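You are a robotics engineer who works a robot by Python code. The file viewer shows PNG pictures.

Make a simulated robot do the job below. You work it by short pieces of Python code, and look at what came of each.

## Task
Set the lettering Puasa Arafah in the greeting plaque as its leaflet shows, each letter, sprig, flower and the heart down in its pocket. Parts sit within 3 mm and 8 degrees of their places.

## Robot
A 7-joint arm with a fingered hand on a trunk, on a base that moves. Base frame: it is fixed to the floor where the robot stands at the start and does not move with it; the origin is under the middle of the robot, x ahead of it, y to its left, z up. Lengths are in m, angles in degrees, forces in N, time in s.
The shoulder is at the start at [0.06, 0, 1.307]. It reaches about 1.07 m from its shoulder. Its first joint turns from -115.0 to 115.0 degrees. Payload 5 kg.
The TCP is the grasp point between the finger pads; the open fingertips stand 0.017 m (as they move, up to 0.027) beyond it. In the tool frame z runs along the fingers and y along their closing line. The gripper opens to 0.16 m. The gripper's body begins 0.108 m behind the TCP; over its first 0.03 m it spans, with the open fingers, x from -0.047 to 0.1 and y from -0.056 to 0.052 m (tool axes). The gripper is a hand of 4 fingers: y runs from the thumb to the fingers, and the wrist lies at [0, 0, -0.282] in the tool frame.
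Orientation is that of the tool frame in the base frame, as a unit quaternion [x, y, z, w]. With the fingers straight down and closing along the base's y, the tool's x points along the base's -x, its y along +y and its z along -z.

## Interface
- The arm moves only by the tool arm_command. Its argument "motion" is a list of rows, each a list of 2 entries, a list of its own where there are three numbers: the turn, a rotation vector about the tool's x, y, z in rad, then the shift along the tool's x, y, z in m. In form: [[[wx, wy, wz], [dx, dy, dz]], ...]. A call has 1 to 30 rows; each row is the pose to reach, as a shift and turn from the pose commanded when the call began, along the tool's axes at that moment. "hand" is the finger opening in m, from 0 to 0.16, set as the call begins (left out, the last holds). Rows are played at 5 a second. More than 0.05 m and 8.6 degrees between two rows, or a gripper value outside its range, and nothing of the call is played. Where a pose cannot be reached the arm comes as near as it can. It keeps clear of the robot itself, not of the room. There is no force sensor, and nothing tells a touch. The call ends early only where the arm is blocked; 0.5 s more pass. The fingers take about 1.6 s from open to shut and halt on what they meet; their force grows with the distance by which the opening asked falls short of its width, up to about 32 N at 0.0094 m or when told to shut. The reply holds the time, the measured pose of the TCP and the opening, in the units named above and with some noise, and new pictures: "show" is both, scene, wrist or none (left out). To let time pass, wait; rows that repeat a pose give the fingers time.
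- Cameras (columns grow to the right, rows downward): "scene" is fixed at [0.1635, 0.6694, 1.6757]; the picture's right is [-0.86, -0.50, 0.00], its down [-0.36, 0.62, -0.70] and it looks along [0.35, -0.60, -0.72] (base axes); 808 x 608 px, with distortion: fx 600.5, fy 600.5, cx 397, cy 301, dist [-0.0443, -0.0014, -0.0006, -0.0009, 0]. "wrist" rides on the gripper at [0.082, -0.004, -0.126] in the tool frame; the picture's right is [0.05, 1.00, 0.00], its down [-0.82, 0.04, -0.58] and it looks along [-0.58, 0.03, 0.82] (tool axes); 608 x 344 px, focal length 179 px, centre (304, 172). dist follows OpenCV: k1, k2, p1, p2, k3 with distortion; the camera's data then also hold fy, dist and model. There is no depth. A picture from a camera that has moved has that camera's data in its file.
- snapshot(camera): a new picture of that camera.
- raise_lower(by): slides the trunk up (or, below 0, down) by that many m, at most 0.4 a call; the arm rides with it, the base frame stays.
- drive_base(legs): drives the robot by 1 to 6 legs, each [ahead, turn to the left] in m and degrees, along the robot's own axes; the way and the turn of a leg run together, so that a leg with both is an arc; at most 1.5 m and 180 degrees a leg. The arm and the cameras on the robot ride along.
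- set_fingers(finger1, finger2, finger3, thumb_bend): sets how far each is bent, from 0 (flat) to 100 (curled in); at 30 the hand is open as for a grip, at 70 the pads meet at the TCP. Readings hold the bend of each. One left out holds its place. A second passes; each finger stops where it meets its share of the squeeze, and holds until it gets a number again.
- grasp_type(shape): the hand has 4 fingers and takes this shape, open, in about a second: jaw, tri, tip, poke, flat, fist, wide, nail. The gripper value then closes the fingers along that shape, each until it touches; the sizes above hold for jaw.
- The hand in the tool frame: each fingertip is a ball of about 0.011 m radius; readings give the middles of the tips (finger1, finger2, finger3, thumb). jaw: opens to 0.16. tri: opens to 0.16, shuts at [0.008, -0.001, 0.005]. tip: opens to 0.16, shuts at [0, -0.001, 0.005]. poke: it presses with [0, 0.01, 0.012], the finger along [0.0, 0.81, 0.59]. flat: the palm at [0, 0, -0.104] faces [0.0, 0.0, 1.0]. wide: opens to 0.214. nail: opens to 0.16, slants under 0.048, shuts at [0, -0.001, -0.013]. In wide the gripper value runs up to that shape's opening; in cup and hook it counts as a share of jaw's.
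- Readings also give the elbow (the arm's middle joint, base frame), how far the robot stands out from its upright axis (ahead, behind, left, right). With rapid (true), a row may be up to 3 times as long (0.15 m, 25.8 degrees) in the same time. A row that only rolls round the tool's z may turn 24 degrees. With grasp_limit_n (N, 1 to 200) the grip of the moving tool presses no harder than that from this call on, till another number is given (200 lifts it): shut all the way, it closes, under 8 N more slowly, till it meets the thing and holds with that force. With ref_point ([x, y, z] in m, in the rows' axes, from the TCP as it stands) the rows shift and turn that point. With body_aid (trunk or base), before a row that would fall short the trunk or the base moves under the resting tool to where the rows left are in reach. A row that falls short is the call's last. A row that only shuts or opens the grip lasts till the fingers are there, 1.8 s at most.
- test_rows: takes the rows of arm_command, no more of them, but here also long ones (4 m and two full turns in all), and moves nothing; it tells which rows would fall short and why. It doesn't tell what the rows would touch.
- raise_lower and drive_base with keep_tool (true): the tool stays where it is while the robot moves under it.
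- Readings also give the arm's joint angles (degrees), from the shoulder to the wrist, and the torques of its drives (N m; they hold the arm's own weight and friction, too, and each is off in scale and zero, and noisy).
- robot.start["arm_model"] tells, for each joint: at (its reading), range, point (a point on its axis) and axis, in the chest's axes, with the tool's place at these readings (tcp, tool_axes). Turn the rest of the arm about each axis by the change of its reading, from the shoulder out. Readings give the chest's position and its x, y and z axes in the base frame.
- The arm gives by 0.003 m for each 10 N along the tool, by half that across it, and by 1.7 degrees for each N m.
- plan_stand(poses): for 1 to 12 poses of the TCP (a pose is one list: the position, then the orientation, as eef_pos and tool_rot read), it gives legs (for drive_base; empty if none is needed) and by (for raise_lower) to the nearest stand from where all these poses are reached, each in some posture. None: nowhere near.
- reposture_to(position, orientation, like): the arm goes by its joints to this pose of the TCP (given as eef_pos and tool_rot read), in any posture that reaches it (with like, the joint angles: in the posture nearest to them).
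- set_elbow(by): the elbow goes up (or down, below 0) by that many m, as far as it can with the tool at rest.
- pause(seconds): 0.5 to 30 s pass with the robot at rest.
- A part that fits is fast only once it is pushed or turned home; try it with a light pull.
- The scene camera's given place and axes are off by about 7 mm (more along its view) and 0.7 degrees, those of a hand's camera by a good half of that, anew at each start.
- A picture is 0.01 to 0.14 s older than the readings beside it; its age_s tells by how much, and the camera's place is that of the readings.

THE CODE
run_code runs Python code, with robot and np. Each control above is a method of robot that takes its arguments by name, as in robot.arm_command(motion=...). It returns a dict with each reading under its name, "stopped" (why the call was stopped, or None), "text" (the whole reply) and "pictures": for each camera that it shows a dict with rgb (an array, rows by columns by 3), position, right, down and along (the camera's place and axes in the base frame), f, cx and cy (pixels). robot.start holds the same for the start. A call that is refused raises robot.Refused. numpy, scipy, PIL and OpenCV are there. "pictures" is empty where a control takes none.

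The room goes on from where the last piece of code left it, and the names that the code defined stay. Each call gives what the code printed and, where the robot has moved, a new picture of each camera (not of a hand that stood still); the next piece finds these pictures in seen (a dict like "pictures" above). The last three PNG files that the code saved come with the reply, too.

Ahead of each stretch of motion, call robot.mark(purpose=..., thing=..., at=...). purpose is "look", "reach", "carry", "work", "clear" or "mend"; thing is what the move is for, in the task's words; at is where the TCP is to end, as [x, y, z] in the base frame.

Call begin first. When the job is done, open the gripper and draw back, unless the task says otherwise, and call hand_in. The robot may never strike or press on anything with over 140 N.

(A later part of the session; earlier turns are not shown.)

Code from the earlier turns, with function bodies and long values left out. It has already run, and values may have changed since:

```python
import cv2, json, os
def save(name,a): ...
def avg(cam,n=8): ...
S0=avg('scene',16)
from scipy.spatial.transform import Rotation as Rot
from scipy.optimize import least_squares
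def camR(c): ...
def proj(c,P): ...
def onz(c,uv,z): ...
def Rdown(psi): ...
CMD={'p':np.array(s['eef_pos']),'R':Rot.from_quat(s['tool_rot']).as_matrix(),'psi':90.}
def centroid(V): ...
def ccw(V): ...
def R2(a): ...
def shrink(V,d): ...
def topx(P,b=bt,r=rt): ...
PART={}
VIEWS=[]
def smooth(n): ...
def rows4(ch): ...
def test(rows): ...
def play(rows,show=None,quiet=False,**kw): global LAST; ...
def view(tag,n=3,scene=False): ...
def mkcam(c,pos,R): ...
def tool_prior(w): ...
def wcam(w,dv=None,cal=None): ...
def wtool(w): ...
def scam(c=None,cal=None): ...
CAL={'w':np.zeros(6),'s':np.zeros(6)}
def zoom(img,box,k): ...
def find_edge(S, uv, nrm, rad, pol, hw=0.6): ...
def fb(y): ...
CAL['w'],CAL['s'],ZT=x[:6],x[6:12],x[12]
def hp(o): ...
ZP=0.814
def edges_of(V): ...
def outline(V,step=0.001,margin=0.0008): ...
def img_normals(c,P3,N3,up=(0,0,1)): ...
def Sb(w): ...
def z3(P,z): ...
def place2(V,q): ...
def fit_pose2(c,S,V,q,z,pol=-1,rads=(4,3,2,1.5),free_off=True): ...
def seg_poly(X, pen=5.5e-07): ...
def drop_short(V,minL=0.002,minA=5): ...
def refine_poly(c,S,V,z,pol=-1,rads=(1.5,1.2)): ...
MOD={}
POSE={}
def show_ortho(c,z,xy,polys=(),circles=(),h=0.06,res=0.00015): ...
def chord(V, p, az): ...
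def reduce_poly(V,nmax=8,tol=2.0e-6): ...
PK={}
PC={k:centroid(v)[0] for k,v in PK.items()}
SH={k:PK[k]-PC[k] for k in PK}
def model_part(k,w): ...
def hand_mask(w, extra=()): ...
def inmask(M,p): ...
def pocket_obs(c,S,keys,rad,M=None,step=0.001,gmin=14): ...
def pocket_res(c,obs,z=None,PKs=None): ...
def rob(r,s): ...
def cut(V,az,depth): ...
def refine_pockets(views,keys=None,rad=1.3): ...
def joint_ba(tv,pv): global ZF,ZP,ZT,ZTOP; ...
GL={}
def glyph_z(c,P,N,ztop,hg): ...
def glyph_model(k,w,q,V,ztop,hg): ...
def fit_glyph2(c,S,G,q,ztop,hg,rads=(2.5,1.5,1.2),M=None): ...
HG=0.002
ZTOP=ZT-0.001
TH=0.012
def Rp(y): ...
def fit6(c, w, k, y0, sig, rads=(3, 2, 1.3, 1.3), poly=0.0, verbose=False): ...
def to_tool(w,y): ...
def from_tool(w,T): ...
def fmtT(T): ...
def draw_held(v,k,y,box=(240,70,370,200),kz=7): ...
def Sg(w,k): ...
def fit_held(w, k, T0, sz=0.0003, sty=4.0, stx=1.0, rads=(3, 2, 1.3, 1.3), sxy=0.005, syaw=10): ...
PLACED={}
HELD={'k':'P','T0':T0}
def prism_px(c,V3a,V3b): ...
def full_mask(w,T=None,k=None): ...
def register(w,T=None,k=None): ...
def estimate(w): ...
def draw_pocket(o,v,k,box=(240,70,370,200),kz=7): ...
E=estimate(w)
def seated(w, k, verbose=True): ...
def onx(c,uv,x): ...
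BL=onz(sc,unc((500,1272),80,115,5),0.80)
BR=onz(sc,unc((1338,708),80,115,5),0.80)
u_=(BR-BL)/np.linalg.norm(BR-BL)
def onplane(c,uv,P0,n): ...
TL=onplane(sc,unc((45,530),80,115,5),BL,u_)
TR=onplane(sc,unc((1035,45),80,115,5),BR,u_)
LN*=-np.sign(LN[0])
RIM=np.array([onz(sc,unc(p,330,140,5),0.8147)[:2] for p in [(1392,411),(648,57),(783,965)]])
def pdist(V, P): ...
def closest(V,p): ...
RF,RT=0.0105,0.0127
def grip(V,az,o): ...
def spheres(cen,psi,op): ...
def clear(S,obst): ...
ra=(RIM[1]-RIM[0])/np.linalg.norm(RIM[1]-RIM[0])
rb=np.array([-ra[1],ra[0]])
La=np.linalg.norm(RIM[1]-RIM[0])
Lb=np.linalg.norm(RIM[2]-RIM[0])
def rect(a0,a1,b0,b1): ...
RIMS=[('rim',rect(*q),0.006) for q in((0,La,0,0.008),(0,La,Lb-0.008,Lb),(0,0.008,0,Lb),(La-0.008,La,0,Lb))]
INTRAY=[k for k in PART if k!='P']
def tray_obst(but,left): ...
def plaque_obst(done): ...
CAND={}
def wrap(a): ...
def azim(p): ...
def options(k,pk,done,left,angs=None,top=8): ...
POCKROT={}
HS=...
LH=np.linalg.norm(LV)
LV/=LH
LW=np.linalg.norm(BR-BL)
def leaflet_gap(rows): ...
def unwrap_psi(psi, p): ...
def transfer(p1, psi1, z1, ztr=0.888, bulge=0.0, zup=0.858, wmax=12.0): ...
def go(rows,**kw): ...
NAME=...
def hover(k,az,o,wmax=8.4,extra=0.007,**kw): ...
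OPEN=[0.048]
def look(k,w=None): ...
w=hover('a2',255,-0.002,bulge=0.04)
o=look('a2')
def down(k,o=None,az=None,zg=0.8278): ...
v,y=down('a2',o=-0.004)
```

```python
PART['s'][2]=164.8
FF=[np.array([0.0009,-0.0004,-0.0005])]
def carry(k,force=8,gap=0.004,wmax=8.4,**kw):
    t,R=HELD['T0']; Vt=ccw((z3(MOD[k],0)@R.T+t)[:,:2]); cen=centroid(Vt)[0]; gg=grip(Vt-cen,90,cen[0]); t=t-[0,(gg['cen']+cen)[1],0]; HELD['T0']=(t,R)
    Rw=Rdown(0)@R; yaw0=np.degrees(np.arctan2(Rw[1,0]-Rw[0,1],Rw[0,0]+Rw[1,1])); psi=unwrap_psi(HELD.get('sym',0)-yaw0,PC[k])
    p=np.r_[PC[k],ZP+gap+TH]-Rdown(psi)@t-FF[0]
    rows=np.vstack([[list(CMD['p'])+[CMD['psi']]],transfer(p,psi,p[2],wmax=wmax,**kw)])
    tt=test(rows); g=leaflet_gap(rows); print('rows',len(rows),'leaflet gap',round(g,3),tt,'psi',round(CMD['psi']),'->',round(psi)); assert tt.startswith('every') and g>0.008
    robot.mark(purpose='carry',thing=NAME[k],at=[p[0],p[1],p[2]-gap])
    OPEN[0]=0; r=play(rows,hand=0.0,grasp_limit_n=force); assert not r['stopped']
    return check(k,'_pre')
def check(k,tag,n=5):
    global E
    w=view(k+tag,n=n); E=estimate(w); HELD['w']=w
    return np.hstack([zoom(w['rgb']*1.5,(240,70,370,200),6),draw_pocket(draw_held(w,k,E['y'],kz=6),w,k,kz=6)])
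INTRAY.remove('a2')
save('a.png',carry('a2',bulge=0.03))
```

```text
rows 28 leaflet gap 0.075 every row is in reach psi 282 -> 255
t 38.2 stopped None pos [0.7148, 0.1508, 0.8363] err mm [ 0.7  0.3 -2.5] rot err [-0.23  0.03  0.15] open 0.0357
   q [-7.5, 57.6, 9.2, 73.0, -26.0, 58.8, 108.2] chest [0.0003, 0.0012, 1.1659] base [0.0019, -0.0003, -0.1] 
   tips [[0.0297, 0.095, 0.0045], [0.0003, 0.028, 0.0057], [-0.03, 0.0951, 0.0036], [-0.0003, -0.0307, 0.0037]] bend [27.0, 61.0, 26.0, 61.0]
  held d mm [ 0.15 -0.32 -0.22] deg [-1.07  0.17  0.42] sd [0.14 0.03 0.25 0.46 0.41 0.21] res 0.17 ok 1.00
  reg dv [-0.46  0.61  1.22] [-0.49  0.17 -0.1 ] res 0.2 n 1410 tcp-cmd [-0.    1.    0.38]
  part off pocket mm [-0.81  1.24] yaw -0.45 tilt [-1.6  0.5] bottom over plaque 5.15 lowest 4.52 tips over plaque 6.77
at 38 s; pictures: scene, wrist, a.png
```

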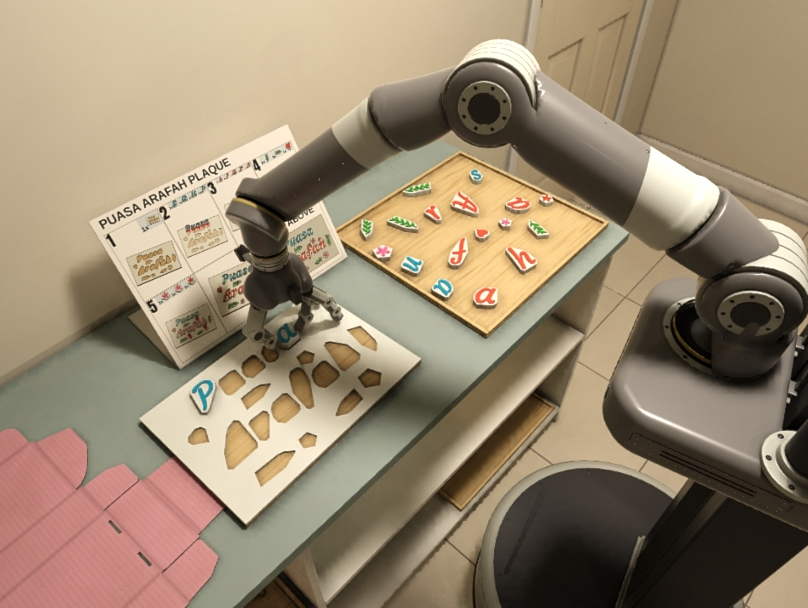

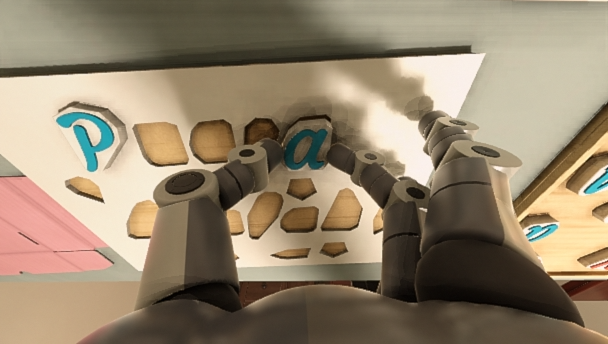

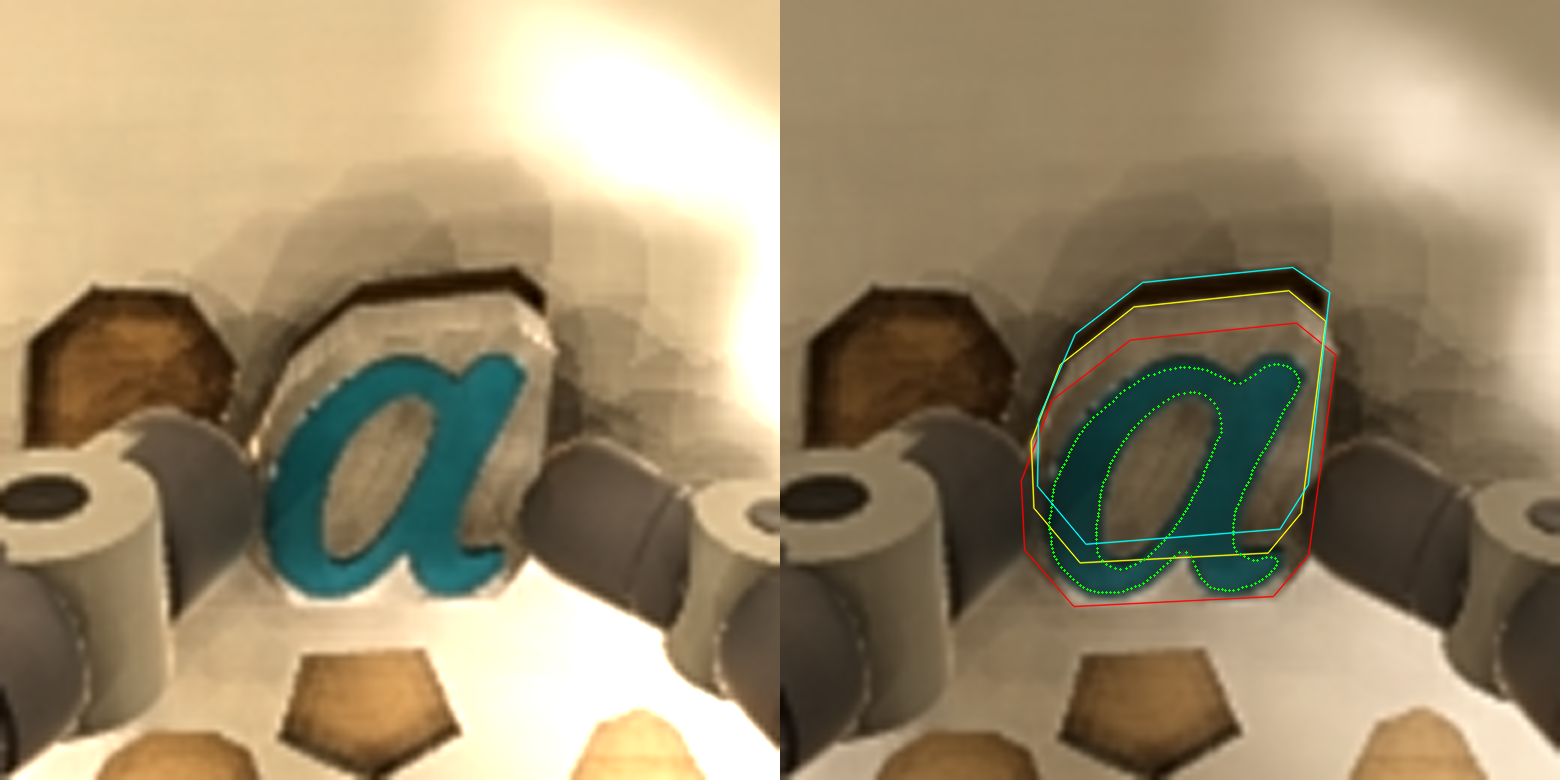

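```python
PT={'r':np.zeros(2)}; PCEN=np.array([0.65,0.23,ZP])
def loc(p,R,r=None):
    Q=Rot.from_rotvec(np.r_[PT['r'] if r is None else r,0]).as_matrix().T; return Q@(p-PCEN)+PCEN,Q@R
def camloc(c,r=None): return mkcam(c,*loc(c['position'],camR(c),r))
def scamP(c=None): return camloc(scam(c))
def set_local(w):
    w.setdefault('prior_w',tool_prior(w)); w['prior']=loc(*w['prior_w'])
_register=register
def register(w,T=None,k=None):
    set_local(w); _register(w,T,k)
def plaque_ba(pv,refine=True):
    global ZP
    sc=scamP(); PKpx={k:proj(sc,z3(V,ZP)) for k,V in PK.items()}
    pobs=[pocket_obs(wcam(v),Sb(v),v['pkeys'],1.5,v['mask'],0.002,8) for v in pv]
    for v in pv: v.setdefault('prior_w',tool_prior(v))
    def ff(x):
        r,zp,dcs,dcw=x[:2],x[2],x[3:9],x[9:15]; dv=x[15:].reshape(-1,6); s_=camloc(scam(None,CAL['s']+dcs),r); PKs={k:onz(s_,p,zp)[:,:2] for k,p in PKpx.items()}; out=[]
        for j,v in enumerate(pv):
            v['prior']=loc(*v['prior_w'],r); out.append(rob(pocket_res(wcam(v,dv[j],CAL['w']+dcw),pobs[j],zp,PKs),0.4)/0.6)
        return np.concatenate(out+[r/0.01,dcs/np.r_[[0.002]*3,[0.0015]*3],dcw/np.r_[[0.0004]*3,[0.0012]*3],(dv/np.r_[[0.0005]*3,[0.0015]*3]).ravel()])
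    so=least_squares(ff,np.r_[PT['r'],ZP,np.zeros(12),np.concatenate([v['dv'] for v in pv])],x_scale=0.001,max_nfev=20); x=so.x
    sd=np.sqrt(np.diag(np.linalg.inv(so.jac.T@so.jac)))
    print('tilt',np.degrees(x[:2]).round(2),np.degrees(sd[:2]).round(2),'ZP',x[2].round(4),'dcs',(x[3:6]*1e3).round(1),np.degrees(x[6:9]).round(2),'dcw',(x[9:12]*1e3).round(2),np.degrees(x[12:15]).round(2))
    for j,v in enumerate(pv): print('  ',v['tag'],(x[15+6*j:18+6*j]*1e3).round(1),np.degrees(x[18+6*j:21+6*j]).round(2))
    for v in pv: set_local(v)
    return x,PKpx
byt={v['tag']:v for v in VIEWS}
pv=[byt[t] for t in('P_over','P_pre','P_rel','a2_pre')]
x,PKpx=plaque_ba(pv)
```

```text
tilt [ 0.36 -0.07] [0.05 0.05] ZP 0.8145 dcs [ 0.4 -0.4  0.4] [ 0.05  0.04 -0.01] dcw [-0.03 -0.19  0.01] [-0.04 -0.06 -0.  ]
   P_over [-0.6  0.2 -0.3] [0.07 0.02 0.  ]
   P_pre [-0.2  0.1  0.3] [-0.05 -0.02 -0.02]
   P_rel [ 0.8 -0.5  0.1] [-0.04 -0.07  0.01]
   a2_pre [ 0.   0.2 -0.1] [-0.06  0.03  0.02]
at 38 s; pictures: none, as the robot has not moved
```

```python
def apply_ba(x,PKpx,pv):
    global ZP
    PT['r']=x[:2]; ZP=x[2]; CAL['s']=CAL['s']+x[3:9]; CAL['w']=CAL['w']+x[9:15]
    for j,v in enumerate(pv): v['dv']=x[15+6*j:21+6*j]; set_local(v)
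    for k in PK: PK[k]=onz(scamP(),PKpx[k],ZP)[:,:2]; PC[k]=centroid(PK[k])[0]; SH[k]=PK[k]-PC[k]
    old={k:PC[k].copy() for k in PK}
    refine_pockets([(scamP(),Sb(S0),None,1,list(PK))]+[(wcam(v),Sb(v),v['mask'],0.7,v['pkeys']) for v in pv])
    print({k:((PC[k]-old[k])*1e3).round(2).tolist() for k in PK})
    for v in pv: print(v['tag'],(1.48*np.median(np.abs(pocket_res(wcam(v),pocket_obs(wcam(v),Sb(v),v['pkeys'],1.5,v['mask']))))).round(2))
apply_ba(x,PKpx,pv); PV=list(pv)
def recentre(k):
    # put the part model's origin where the pocket's origin is when it sits centred
    V=ccw(MOD[k]); P,N,I=outline(V,0.001,0.001); W=SH[k]; t,n,L=edges_of(W)
    def rf(y):
        X=place2(P,y); return rob((((X[:,None,:]-W[None])*n).sum(2).max(1)+y[3])*1000,0.3)
    y=least_squares(rf,[0,0,HELD.get('sym',0) if HELD.get('k')==k else 0,0.0003],x_scale=[1e-3,1e-3,1,1e-3]).x
    return y
for k in('P','a2'): print(k,(recentre(k)*[1e3,1e3,1,1e3]).round(2))
E=estimate(HELD['w'])
def lower(k,into=0.0003):
    # to where the fingertips just reach the plaque
    x_,y_=CMD['p'][:2]+E['d']; ps=CMD['psi']+E['dpsi']; z0=CMD['p'][2]; z1=z0-(E['tips']-0.0016)-into*0
    dz=z0-z1; rows=[[x_,y_,z0-dz*0.25,ps],[x_,y_,z0-dz*0.65,ps],[x_,y_,z1,ps]] if dz>0.002 else [[x_,y_,z1,ps]]
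    r=play(rows); assert not r['stopped']
    return check(k,'_set',n=4)
save('a.png',lower('a2'))
```

```text
{'P': [0.05, -0.05], 'u': [-0.0, 0.07], 'a1': [-0.0, 0.05], 's': [-0.04, -0.12], 'a2': [0.06, -0.07], 'heart': [-0.04, 0.05], 'sp1': [-0.04, 0.02], 'A': [-0.09, 0.0], 'r': [0.03, -0.01], 'a3': [-0.02, -0.02], 'f': [0.04, 0.02], 'a4': [0.05, 0.02], 'h': [0.1, -0.08], 'sp2': [-0.06, 0.01], 'flr': [-0.12, 0.05], 'sp3': [0.0, 0.0], 'fls': [-0.0, 0.0], 'sp4': [-0.0, -0.0], 'flb': [-0.06, 0.02]}
P_over 0.11
P_pre 0.11
P_rel 0.11
a2_pre 0.15
P [-0.02  0.04  0.16  0.26]
a2 [0.01 0.05 0.28 0.36]
  held d mm [-0.03 -0.42 -0.24] deg [-1.1   0.06  0.44] sd [0.14 0.03 0.25 0.46 0.41 0.21] res 0.17 ok 1.00
  reg dv [-0.02  0.2  -0.02] [-0.08  0.01  0.02] res 0.13 n 1414 tcp-cmd [ 0.46  0.73 -0.43]
  part off pocket mm [-0.81  1.49] yaw -0.34 tilt [-1.6  0.5] bottom over plaque 5.31 lowest 4.69 tips over plaque 6.91
t 39.1 stopped None pos [0.7163, 0.1485, 0.8319] err mm [ 1.4 -0.5 -1.6] rot err [-0.23  0.03 -0.19] open 0.0357
   q [-7.5, 58.2, 9.1, 72.6, -25.9, 58.5, 108.2] chest [0.0003, 0.0011, 1.1659] base [0.0019, -0.0003, -0.1] 
   tips [[0.0297, 0.095, 0.0045], [0.0003, 0.028, 0.0057], [-0.03, 0.0951, 0.0036], [-0.0003, -0.0307, 0.0037]] bend [27.0, 61.0, 26.0, 61.0]
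  held d mm [-0.03 -0.41 -0.25] deg [-1.08  0.05  0.47] sd [0.14 0.03 0.25 0.46 0.42 0.21] res 0.16 ok 1.00
  reg dv [-0.03  0.99  0.28] [-0.09  0.06  0.06] res 0.14 n 1400 tcp-cmd [ 1.06  0.97 -0.04]
  part off pocket mm [0.58 0.22] yaw -0.38 tilt [-1.6  0.5] bottom over plaque 0.4 lowest -0.23 tips over plaque 1.99
at 39 s; pictures: scene, wrist, a.png
```

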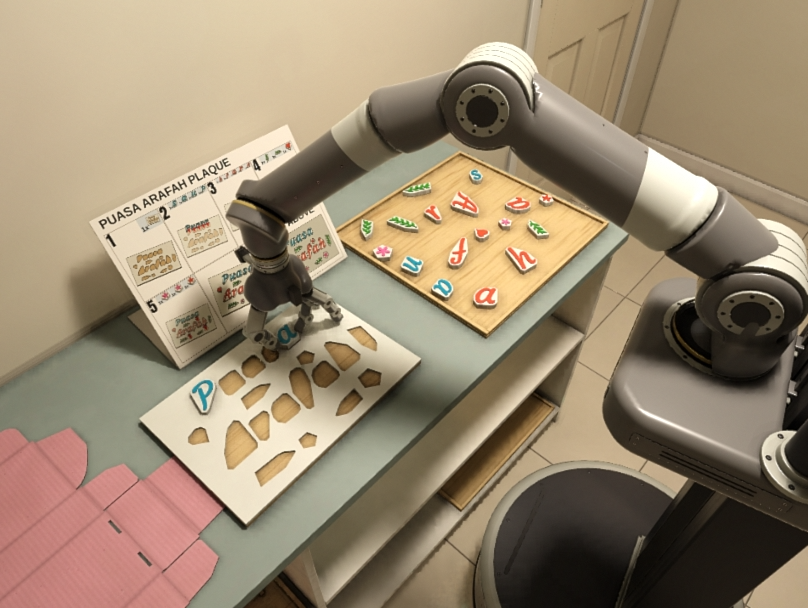

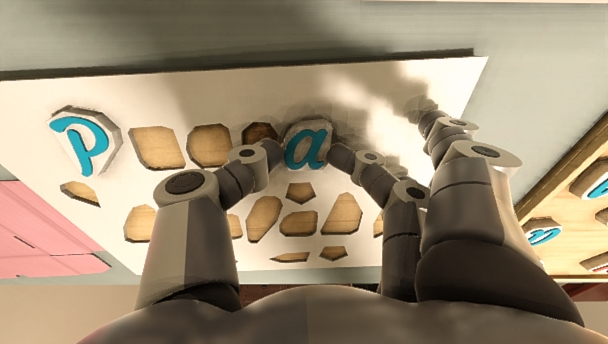

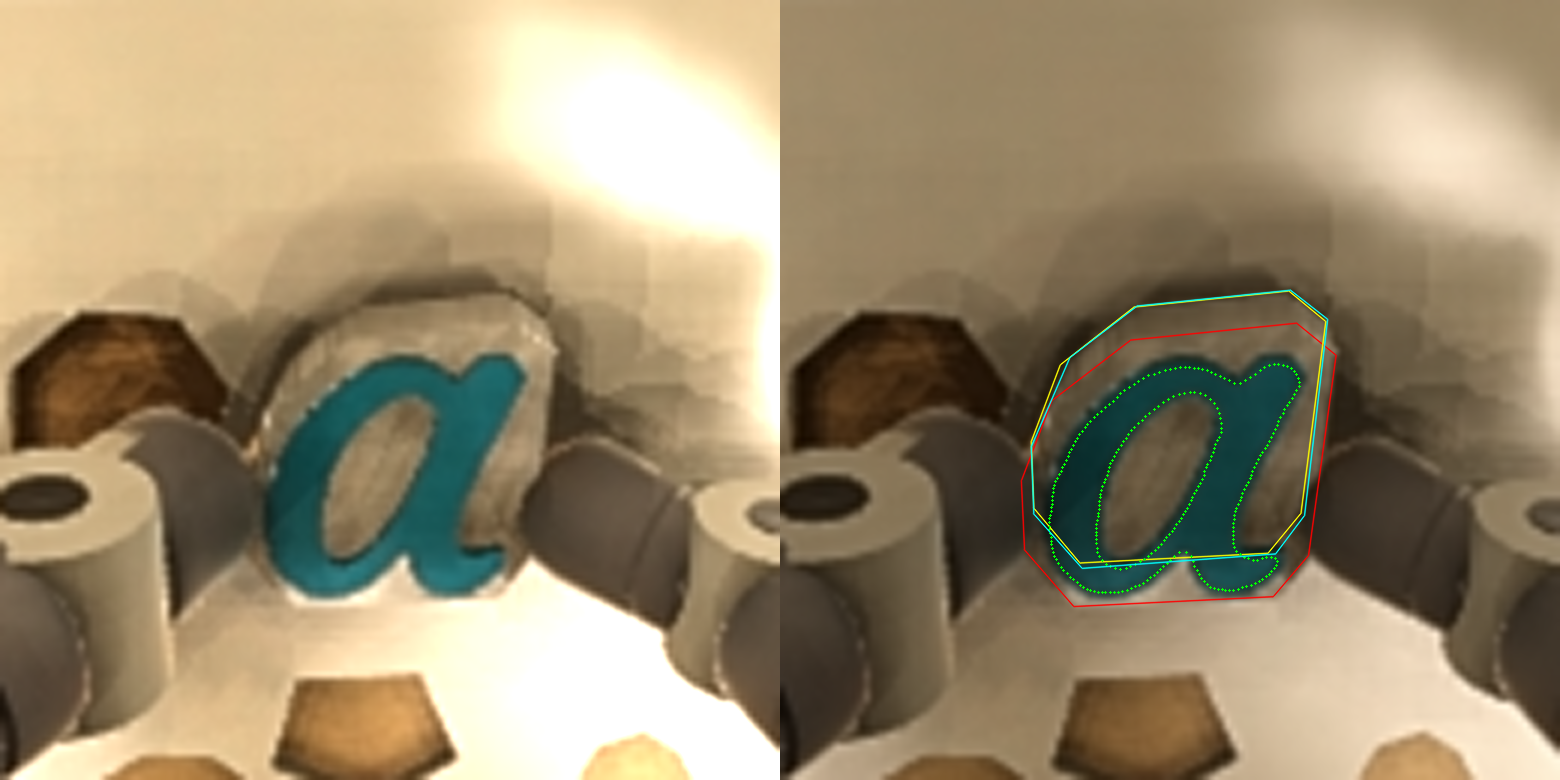

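```python
def nudge(k,dz=0.0,gain=1.0):
    x_,y_=CMD['p'][:2]+E['d']*gain; ps=CMD['psi']+E['dpsi']
    r=play([[x_,y_,CMD['p'][2]+dz,ps]],quiet=True); assert not r['stopped']
    return check(k,'_adj',n=4)
def release(k,extra=0.006):
    robot.mark(purpose='clear',thing=NAME[k],at=[CMD['p'][0],CMD['p'][1],0.87])
    OPEN[0]=HELD['g']['w']+extra
    r=play([list(CMD['p'])+[CMD['psi']]],hand=OPEN[0]); w=view(k+'_rel',n=5); y=seated(w,k); PLACED[k]=y; HELD['w']=w
    return np.hstack([zoom(w['rgb']*1.5,(240,70,370,200),6),draw_pocket(draw_held(w,k,y,kz=6),w,k,kz=6)])
def offp(k): 
    y=E['y']; return np.linalg.norm((y[:3]+Rp(y)@[0,0,-TH])[:2]-PC[k])
o=nudge('a2')
if offp('a2')<0.00035: o=np.vstack([o,release('a2')])
save('a.png',o)
```

```text
held d mm [-0.02 -0.39 -0.24] deg [-0.97 -0.    0.39] sd [0.14 0.03 0.24 0.46 0.41 0.21] res 0.15 ok 1.00
  reg dv [-0.39  0.85  0.15] [-0.07  0.01  0.01] res 0.14 n 1420 tcp-cmd [ 0.63  0.8  -0.34]
  part off pocket mm [-0.42 -0.18] yaw 0.21 tilt [-1.5  0.5] bottom over plaque 0.08 lowest -0.51 tips over plaque 1.69
at 40 s; pictures: scene, wrist, a.png
```

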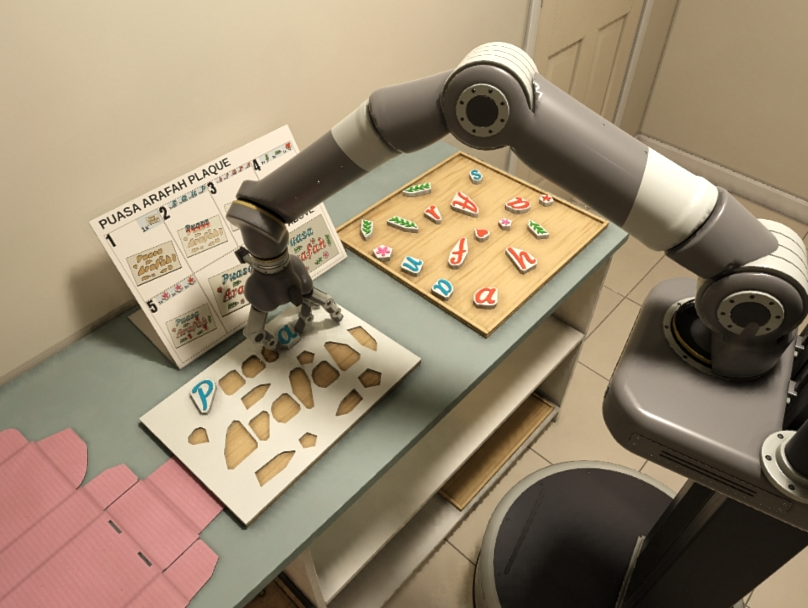

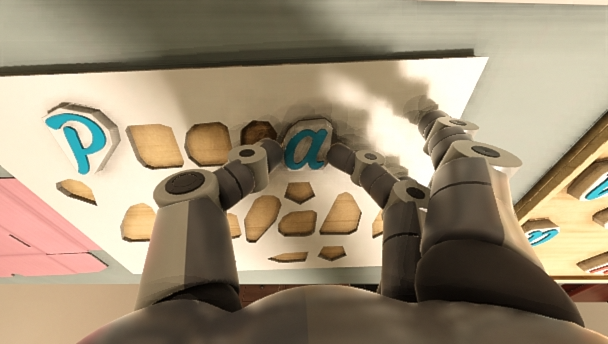

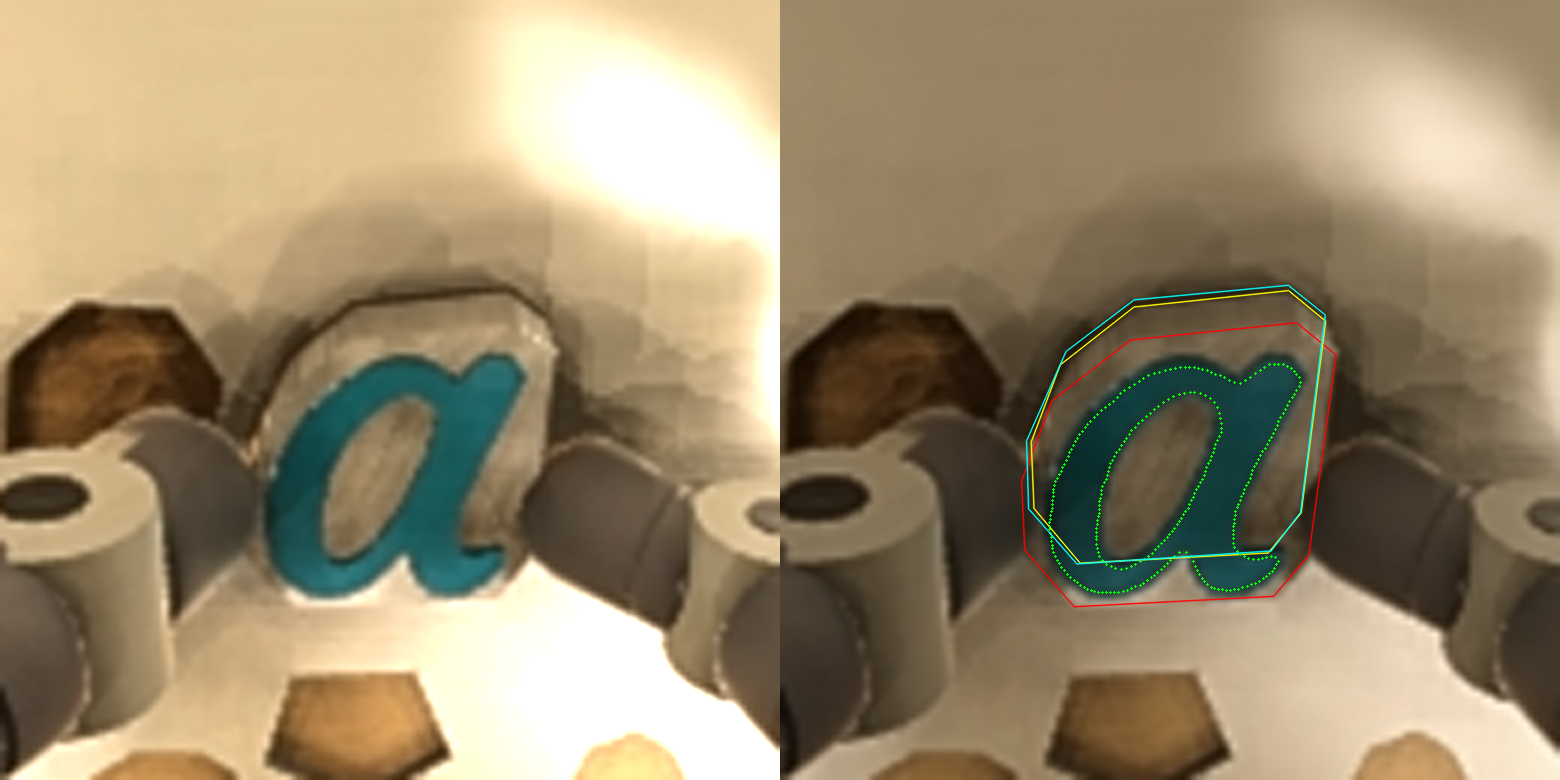

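```python
o=nudge('a2',dz=-0.0006,gain=0.55)
if offp('a2')<0.0005: o=np.vstack([o,release('a2')])
save('a.png',o)
```

```text
held d mm [ 0.01 -0.4  -0.28] deg [-0.98 -0.01  0.42] sd [0.14 0.03 0.24 0.46 0.41 0.21] res 0.15 ok 1.00
  reg dv [-0.44  0.79  0.4 ] [-0.07  0.01  0.01] res 0.14 n 1416 tcp-cmd [0.51 0.74 0.33]
  part off pocket mm [-0.28 -0.12] yaw 0.17 tilt [-1.5  0.5] bottom over plaque 0.19 lowest -0.39 tips over plaque 1.76
t 41.2 stopped None pos [0.7157, 0.1482, 0.8323] err mm [ 1.2 -0.7 -0.6] rot err [-0.23  0.03  0.09] open 0.0447
   q [-7.4, 58.1, 9.2, 72.8, -26.0, 58.3, 107.8] chest [0.0002, 0.0011, 1.1659] base [0.0019, -0.0003, -0.1] 
   tips [[0.0299, 0.117, -0.0081], [0.0003, 0.034, 0.0067], [-0.0298, 0.117, -0.009], [0.0005, -0.0362, 0.0038]] bend [9.0, 58.0, 8.0, 59.0]
  reg dv [-0.45  0.81  0.34] [-0.06  0.01  0.02] res 0.15 n 1415 tcp-cmd [0.49 0.77 0.23]
  seated? off mm [0.67 0.34] top over plaque 8.68 yaw 0.92 tilt [-0.1 -2.1] sd [0.2  0.04 0.4  0.21 0.42 0.44] 0.14 1.0
at 41 s; pictures: scene, wrist, a.png
```

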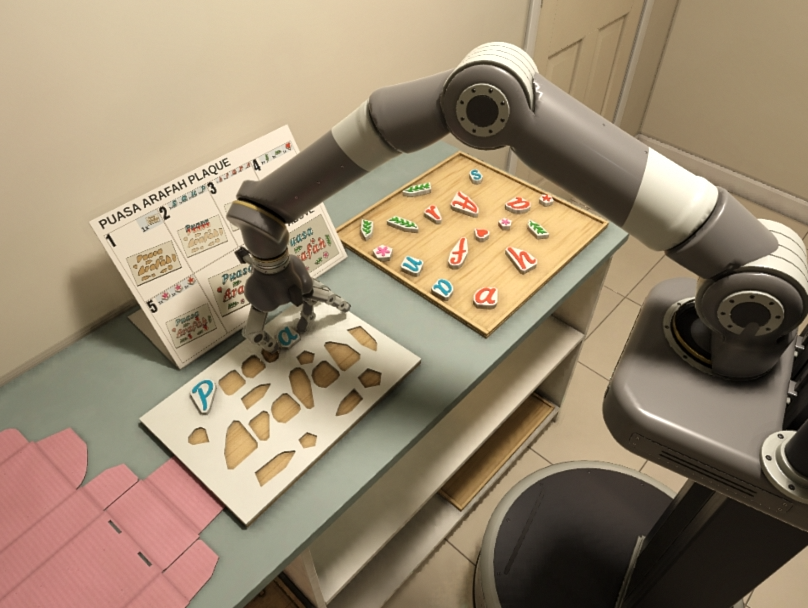

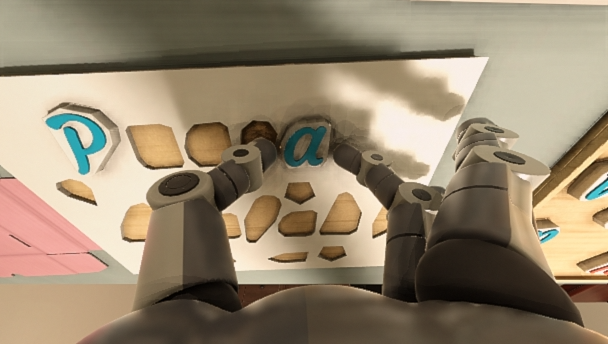

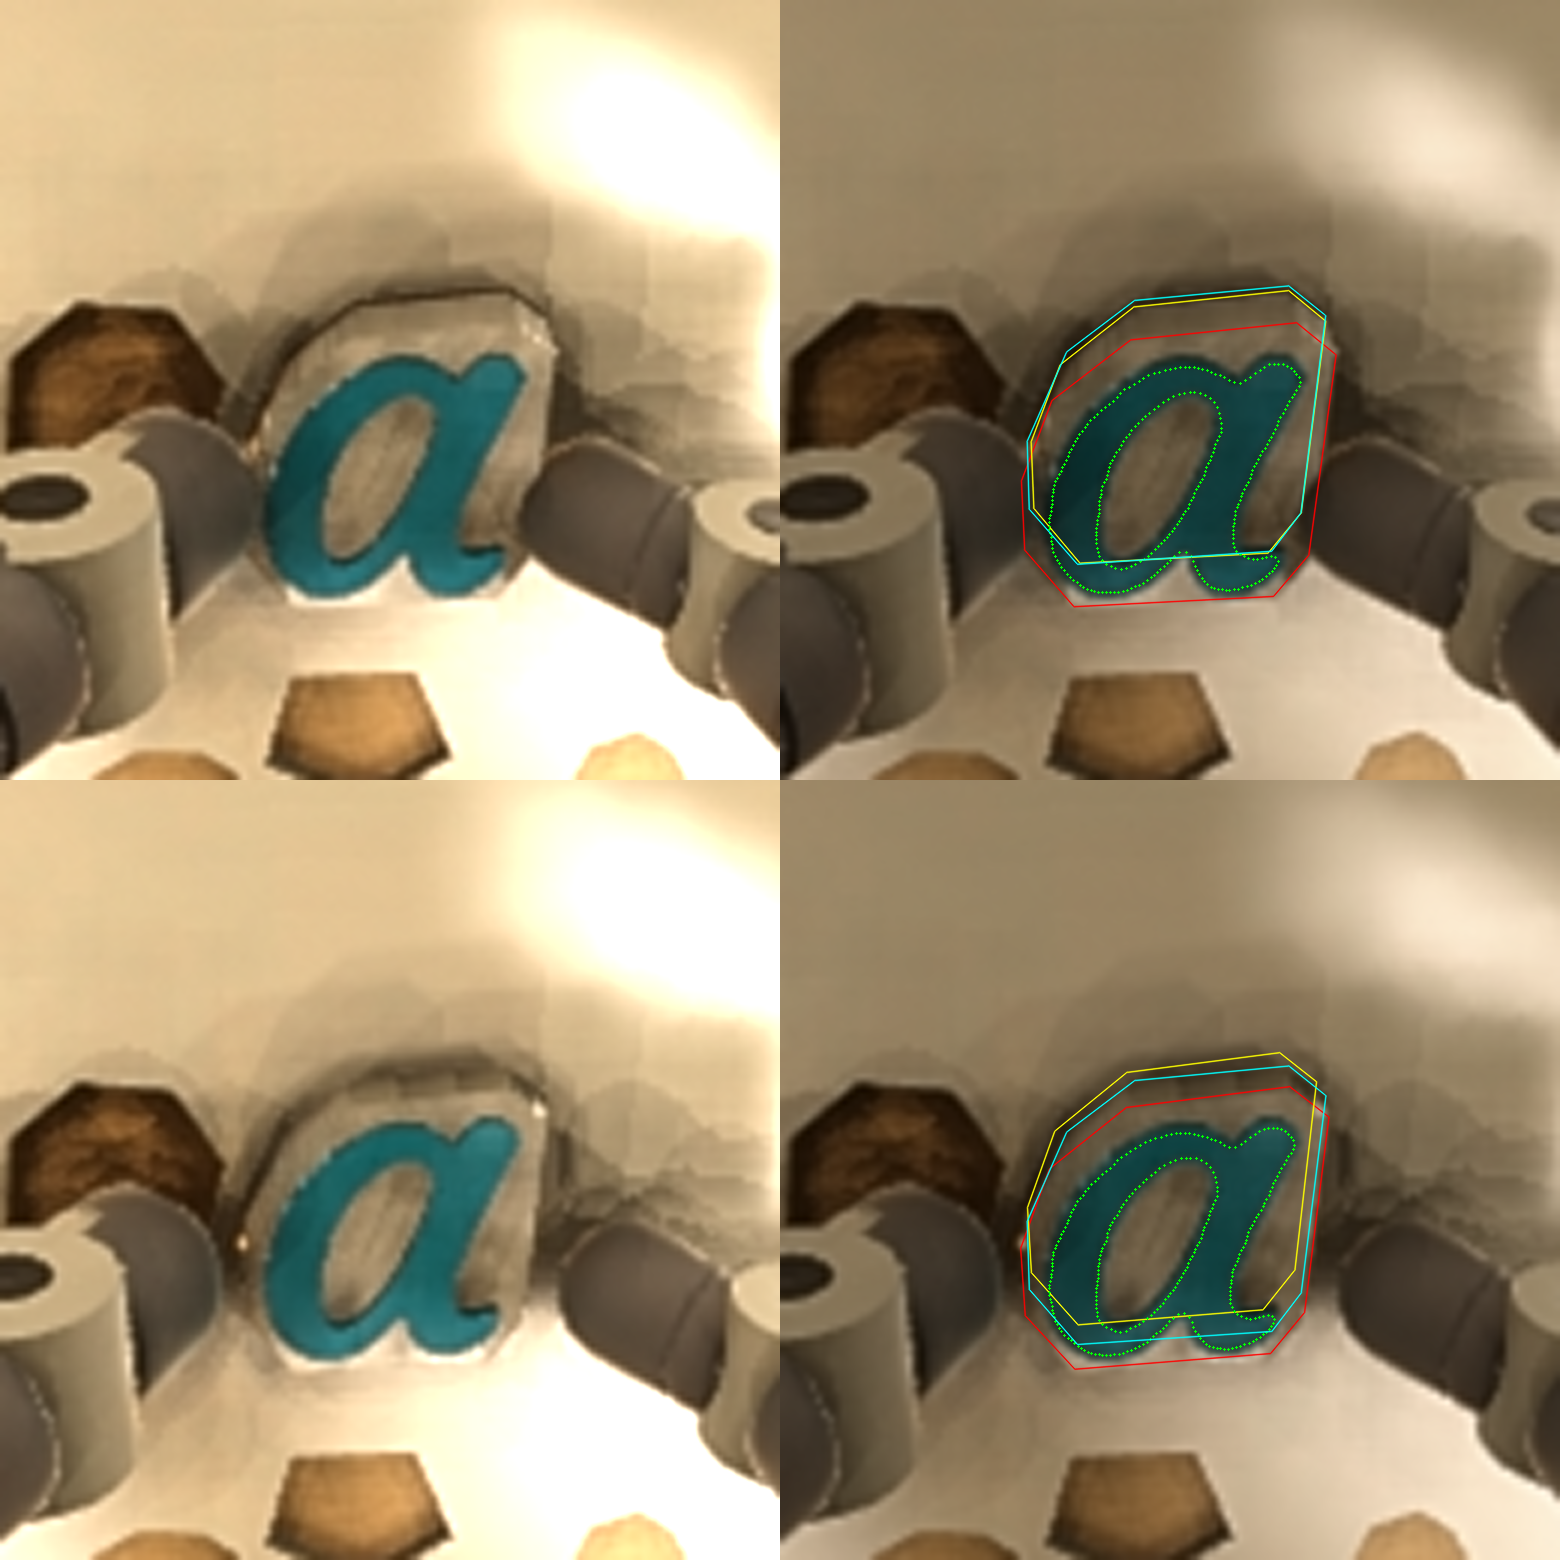

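```python
def fit_multi(k,views,y0=None,sig=np.array([.002,.002,.003,4,5,5]),rads=(2,1.3,1.2)):
    y0=np.r_[PC[k],ZP+0.008,SYM.get(k,0),0,0] if y0 is None else y0; y=y0.copy(); P,N=GL[k]; nv=len(views); off=np.zeros(nv)
    for rad in rads:
        R=Rp(y); Pw=z3(P,0)@R.T+y[:3]; Nw=z3(N,0)@R.T; D=[]
        for c,w,M in views:
            hz=glyph_z(c,Pw[:,:2],Nw[:,:2],0,HG); L=np.c_[P,hz]; uv,nn,sc_=img_normals(c,L@R.T+y[:3],Nw,R[:,2])
            p,g,ok=find_edge(Sg(w,k),uv,nn,rad,+1); ok&=(g>max(3,0.35*np.median(g)))&(uv[:,0]>2)&(uv[:,1]>2)&(uv[:,0]<w['rgb'].shape[1]-3)
            if M is not None: ok&=~inmask(M,p)
            D.append((c,L[ok],p[ok],nn[ok],0.4*max(1,1/(np.median(sc_)*0.001))**.5))
        def rf(u):
            return np.concatenate([rob(((proj(c,L@Rp(u).T+u[:3])-p)*nn).sum(1)+u[6+i],0.25*rad)/sg for i,(c,L,p,nn,sg) in enumerate(D)]+[(u[:6]-y0)/sig,u[6:]/0.3])
        so=least_squares(rf,np.r_[y,off],x_scale=[1e-3]*3+[1]*(3+nv)); y=so.x[:6]; off=so.x[6:]
    sd=np.sqrt(np.diag(np.linalg.inv(so.jac.T@so.jac)))
    print(k,'off mm',((y[:2]-PC[k])*1000).round(2),'top',round((y[2]-ZP)*1000,2),'yaw',round(y[3]-SYM.get(k,0),2),'tilt',y[4:].round(1),'sd',(sd[:6]*[1e3,1e3,1e3,1,1,1]).round(2),[len(d[1]) for d in D])
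    return y
SYM={}
sv=avg('scene',6); byt={v['tag']:v for v in VIEWS}
def wv(t): v=byt[t] if isinstance(t,str) else t; return (wcam(v),v,hand_mask(v))
fit_multi('P',[wv('P_rel'),wv('a2_rel'),(scamP(sv),sv,None)])
fit_multi('P',[wv('P_rel'),wv('a2_rel')])
fit_multi('P',[wv('a2_rel'),(scamP(sv),sv,None)])
vv=byt['a2_rel']; y=fit_multi('a2',[(wcam(vv),vv,None),(scamP(sv),sv,None)])
save('a.png',zoom(sv['rgb']*1.2,(180,300,330,425),9))
```

```text
P off mm [-0.26  0.41] top 7.96 yaw -0.11 tilt [-0.1 -0.4] sd [0.03 0.03 0.04 0.09 0.14 0.16] [351, 340, 355]
P off mm [-0.27  0.4 ] top 7.97 yaw -0.12 tilt [-0.1 -0.3] sd [0.03 0.03 0.04 0.09 0.14 0.17] [352, 339]
P off mm [-0.18  0.43] top 7.92 yaw -0.22 tilt [-0.1 -0.5] sd [0.04 0.08 0.06 0.13 0.16 0.2 ] [340, 355]
a2 off mm [0.43 0.38] top 8.21 yaw 0.62 tilt [ 0.3 -1.3] sd [0.06 0.03 0.12 0.19 0.45 0.33] [306, 306]
at 41 s; pictures: a.png
```

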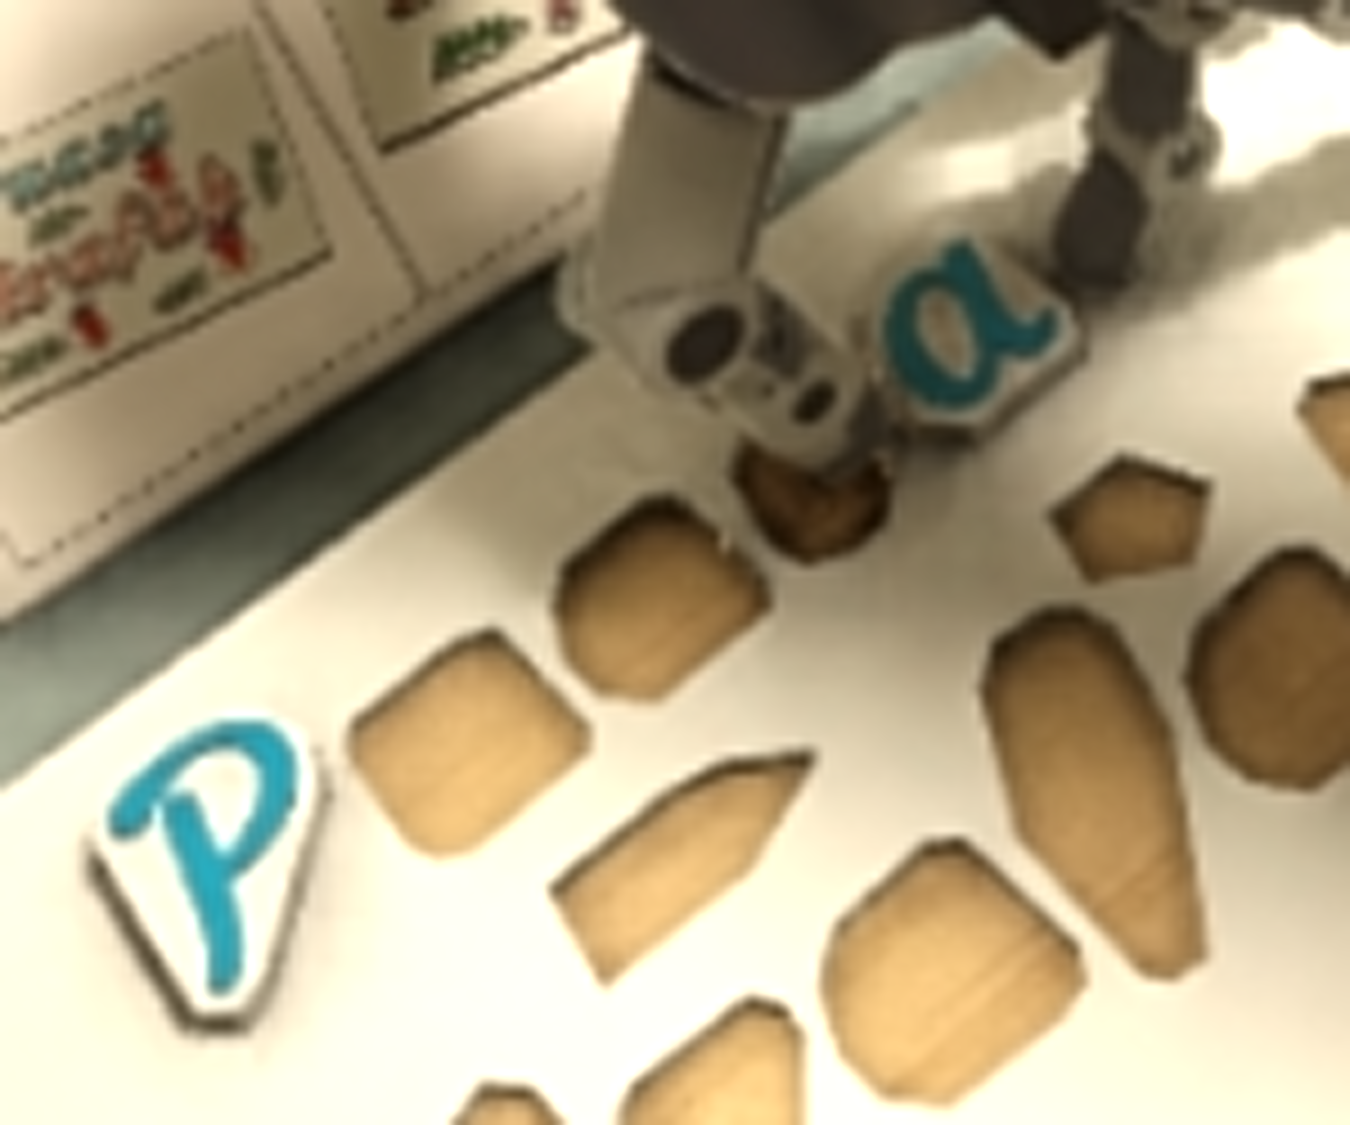

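```python
PLACED['a2']=y
def seq(pts): 
    return robot.test_rows(motion=rows4(pts))['text'].split('\nfingertips')[0]
base=[(0.70,0.14,0.888,255),(0.62,0.02,0.888,305),(0.529,-0.116,0.888,355),(0.529,-0.116,0.828,355),(0.529,-0.116,0.888,355),(0.60,0.0,0.888,415),(0.66,0.12,0.888,475),(0.733,0.232,0.888,531),(0.733,0.232,0.833,531),(0.733,0.232,0.888,531)]
print(seq(base))
for ps in (500,520,530,540,551):
    print(ps,seq(base+[(0.675,0.04,0.888,(531+ps)/2),(0.617,-0.144,0.888,ps),(0.617,-0.144,0.828,ps)]))
b2=[(0.70,0.14,0.888,255),(0.617,-0.144,0.888,191),(0.617,-0.144,0.828,191),(0.617,-0.144,0.888,191),(0.63,-0.04,0.888,276),(0.65,0.07,0.888,361),(0.68,0.17,0.888,446),(0.742,0.278,0.888,531),(0.742,0.278,0.833,531)]
print(seq(b2))
```

```text
every row is in reach
500 every row is in reach
520 every row is in reach
530 every row is in reach
540 would fall short: row 12 (row 12: joint 7 at its end (1 is at the shoulder); short by 0.008 m and 0.0 degrees; another posture of the arm reaches the last pose; with body_aid the robot looks for a place from which the rows are in reach)
551 would fall short: row 12, 13 (row 12: joint 7 at its end (1 is at the shoulder); short by 0.071 m and 5.0 degrees; another posture of the arm reaches the last pose; with body_aid the robot looks for a place from which the rows are in reach)
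every row is in reach
at 41 s; pictures: scene, wrist
```

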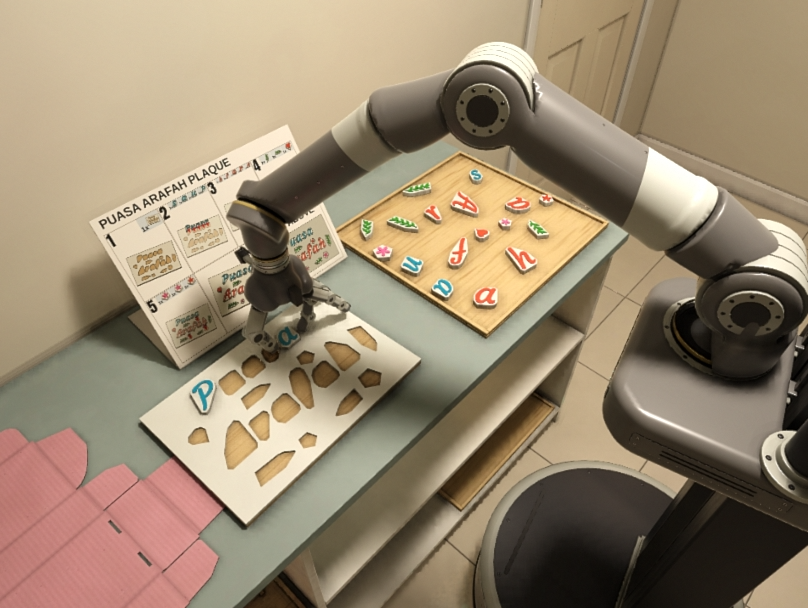

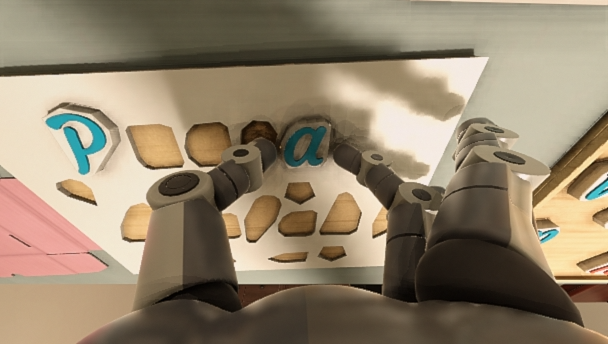

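```python
w=hover('u',171,0.0)
save('a.png',look('u'))
```

```text
rows 15 leaflet gap 0.073 every row is in reach
t 44.6 stopped None pos [0.6192, -0.1441, 0.8696] err mm [ 1.9 -0.1 -2.4] rot err [ 0.34 -0.13  0.2 ] open 0.0447
   q [11.7, 42.7, -3.8, 96.8, -7.9, 47.3, 138.5] chest [0.0003, 0.0009, 1.1659] base [0.0019, -0.0003, -0.1] 
   tips [[0.0306, 0.125, -0.0151], [0.0003, 0.034, 0.0067], [-0.0296, 0.1224, -0.0133], [0.0005, -0.0362, 0.0038]] bend [2.0, 58.0, 2.0, 59.0]
u pose [ 0.6167 -0.1445 19.4166] vs scene mm [-0.4 -0.5] clearance 0.28 res 0.19 0.11 n 9
  normals [ 173. -136. -106.  -35.   -9.   24.   67.   96.  139.] len [30.3  7.3 33.8  6.1 27.7  6.1 29.5  8.4  5.5]
  grip ang 2.3 skew 0.5 w 42.4 m [14.3 10.8] open 46.8 clear (np.float64(0.002991279574512567), 'flb') spare (np.float64(-0.007382848976266223), 'a1')
at 45 s; pictures: scene, wrist, a.png
```

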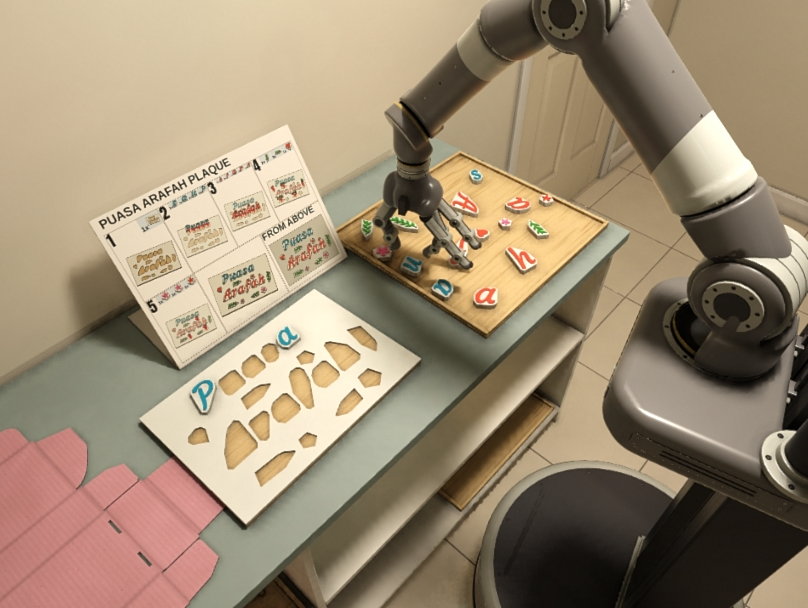

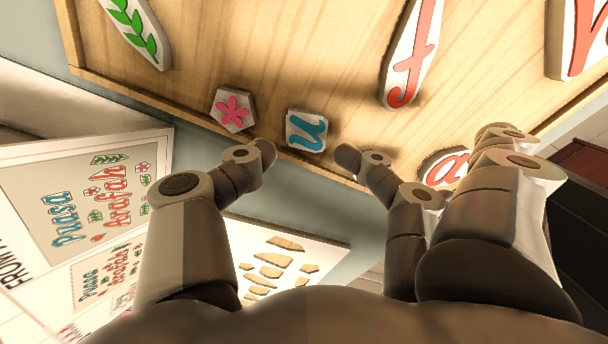

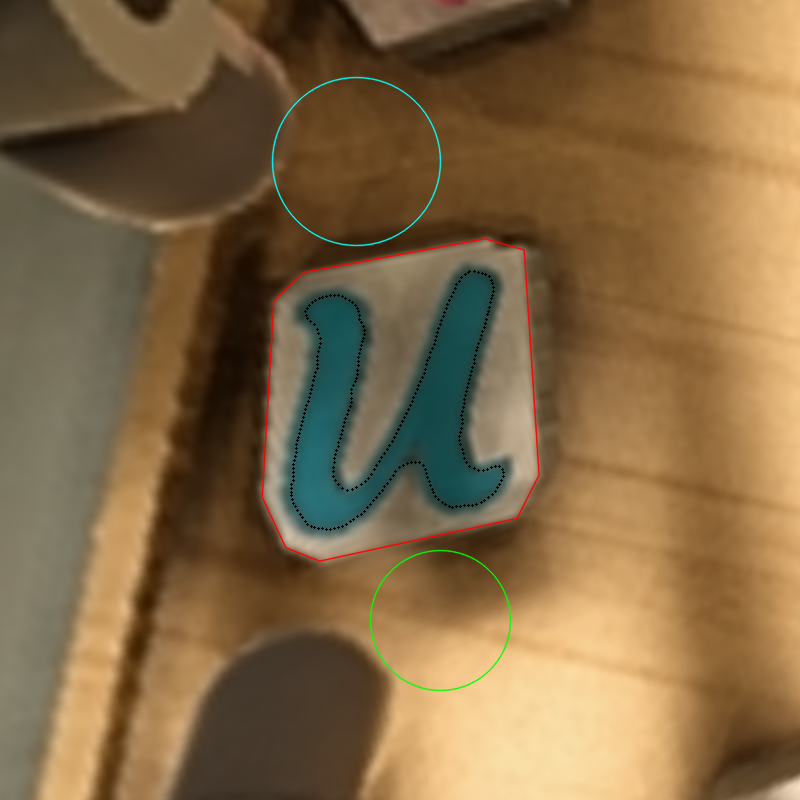

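```python
v,y=down('u')
save('a.png',np.hstack([zoom(v['rgb']*1.4,(220,70,390,200),5),draw_held(v,'u',y,kz=5)]))
```

```text
grip ang 2.3 w 42.4 m [14.3 10.8]
t 46.1 stopped None pos [0.6168, -0.1441, 0.8265] err mm [ 1.2  0.3 -1.3] rot err [ 0.09 -0.07 -0.12] open 0.045
   q [11.4, 47.0, -4.2, 96.8, -5.6, 42.2, 140.2] chest [0.0002, 0.001, 1.1659] base [0.0019, -0.0003, -0.1] 
   tips [[0.0306, 0.125, -0.0151], [0.0003, 0.034, 0.0067], [-0.0296, 0.1224, -0.0133], [0.0005, -0.0362, 0.0038]] bend [2.0, 58.0, 2.0, 59.0]
  at grip in tool mm [ 0.73 -0.63  6.18] yaw 99.17 tilt(x,y) [-0.02 -0.02] moved mm [ 0.66 -0.57 -0.26] 0.02 res 0.16 0.99
  pinch now: ang 2.5 skew 0.6 m [15.2 10.2], off-centre -0.9 mm
at 46 s; pictures: scene, wrist, a.png
```

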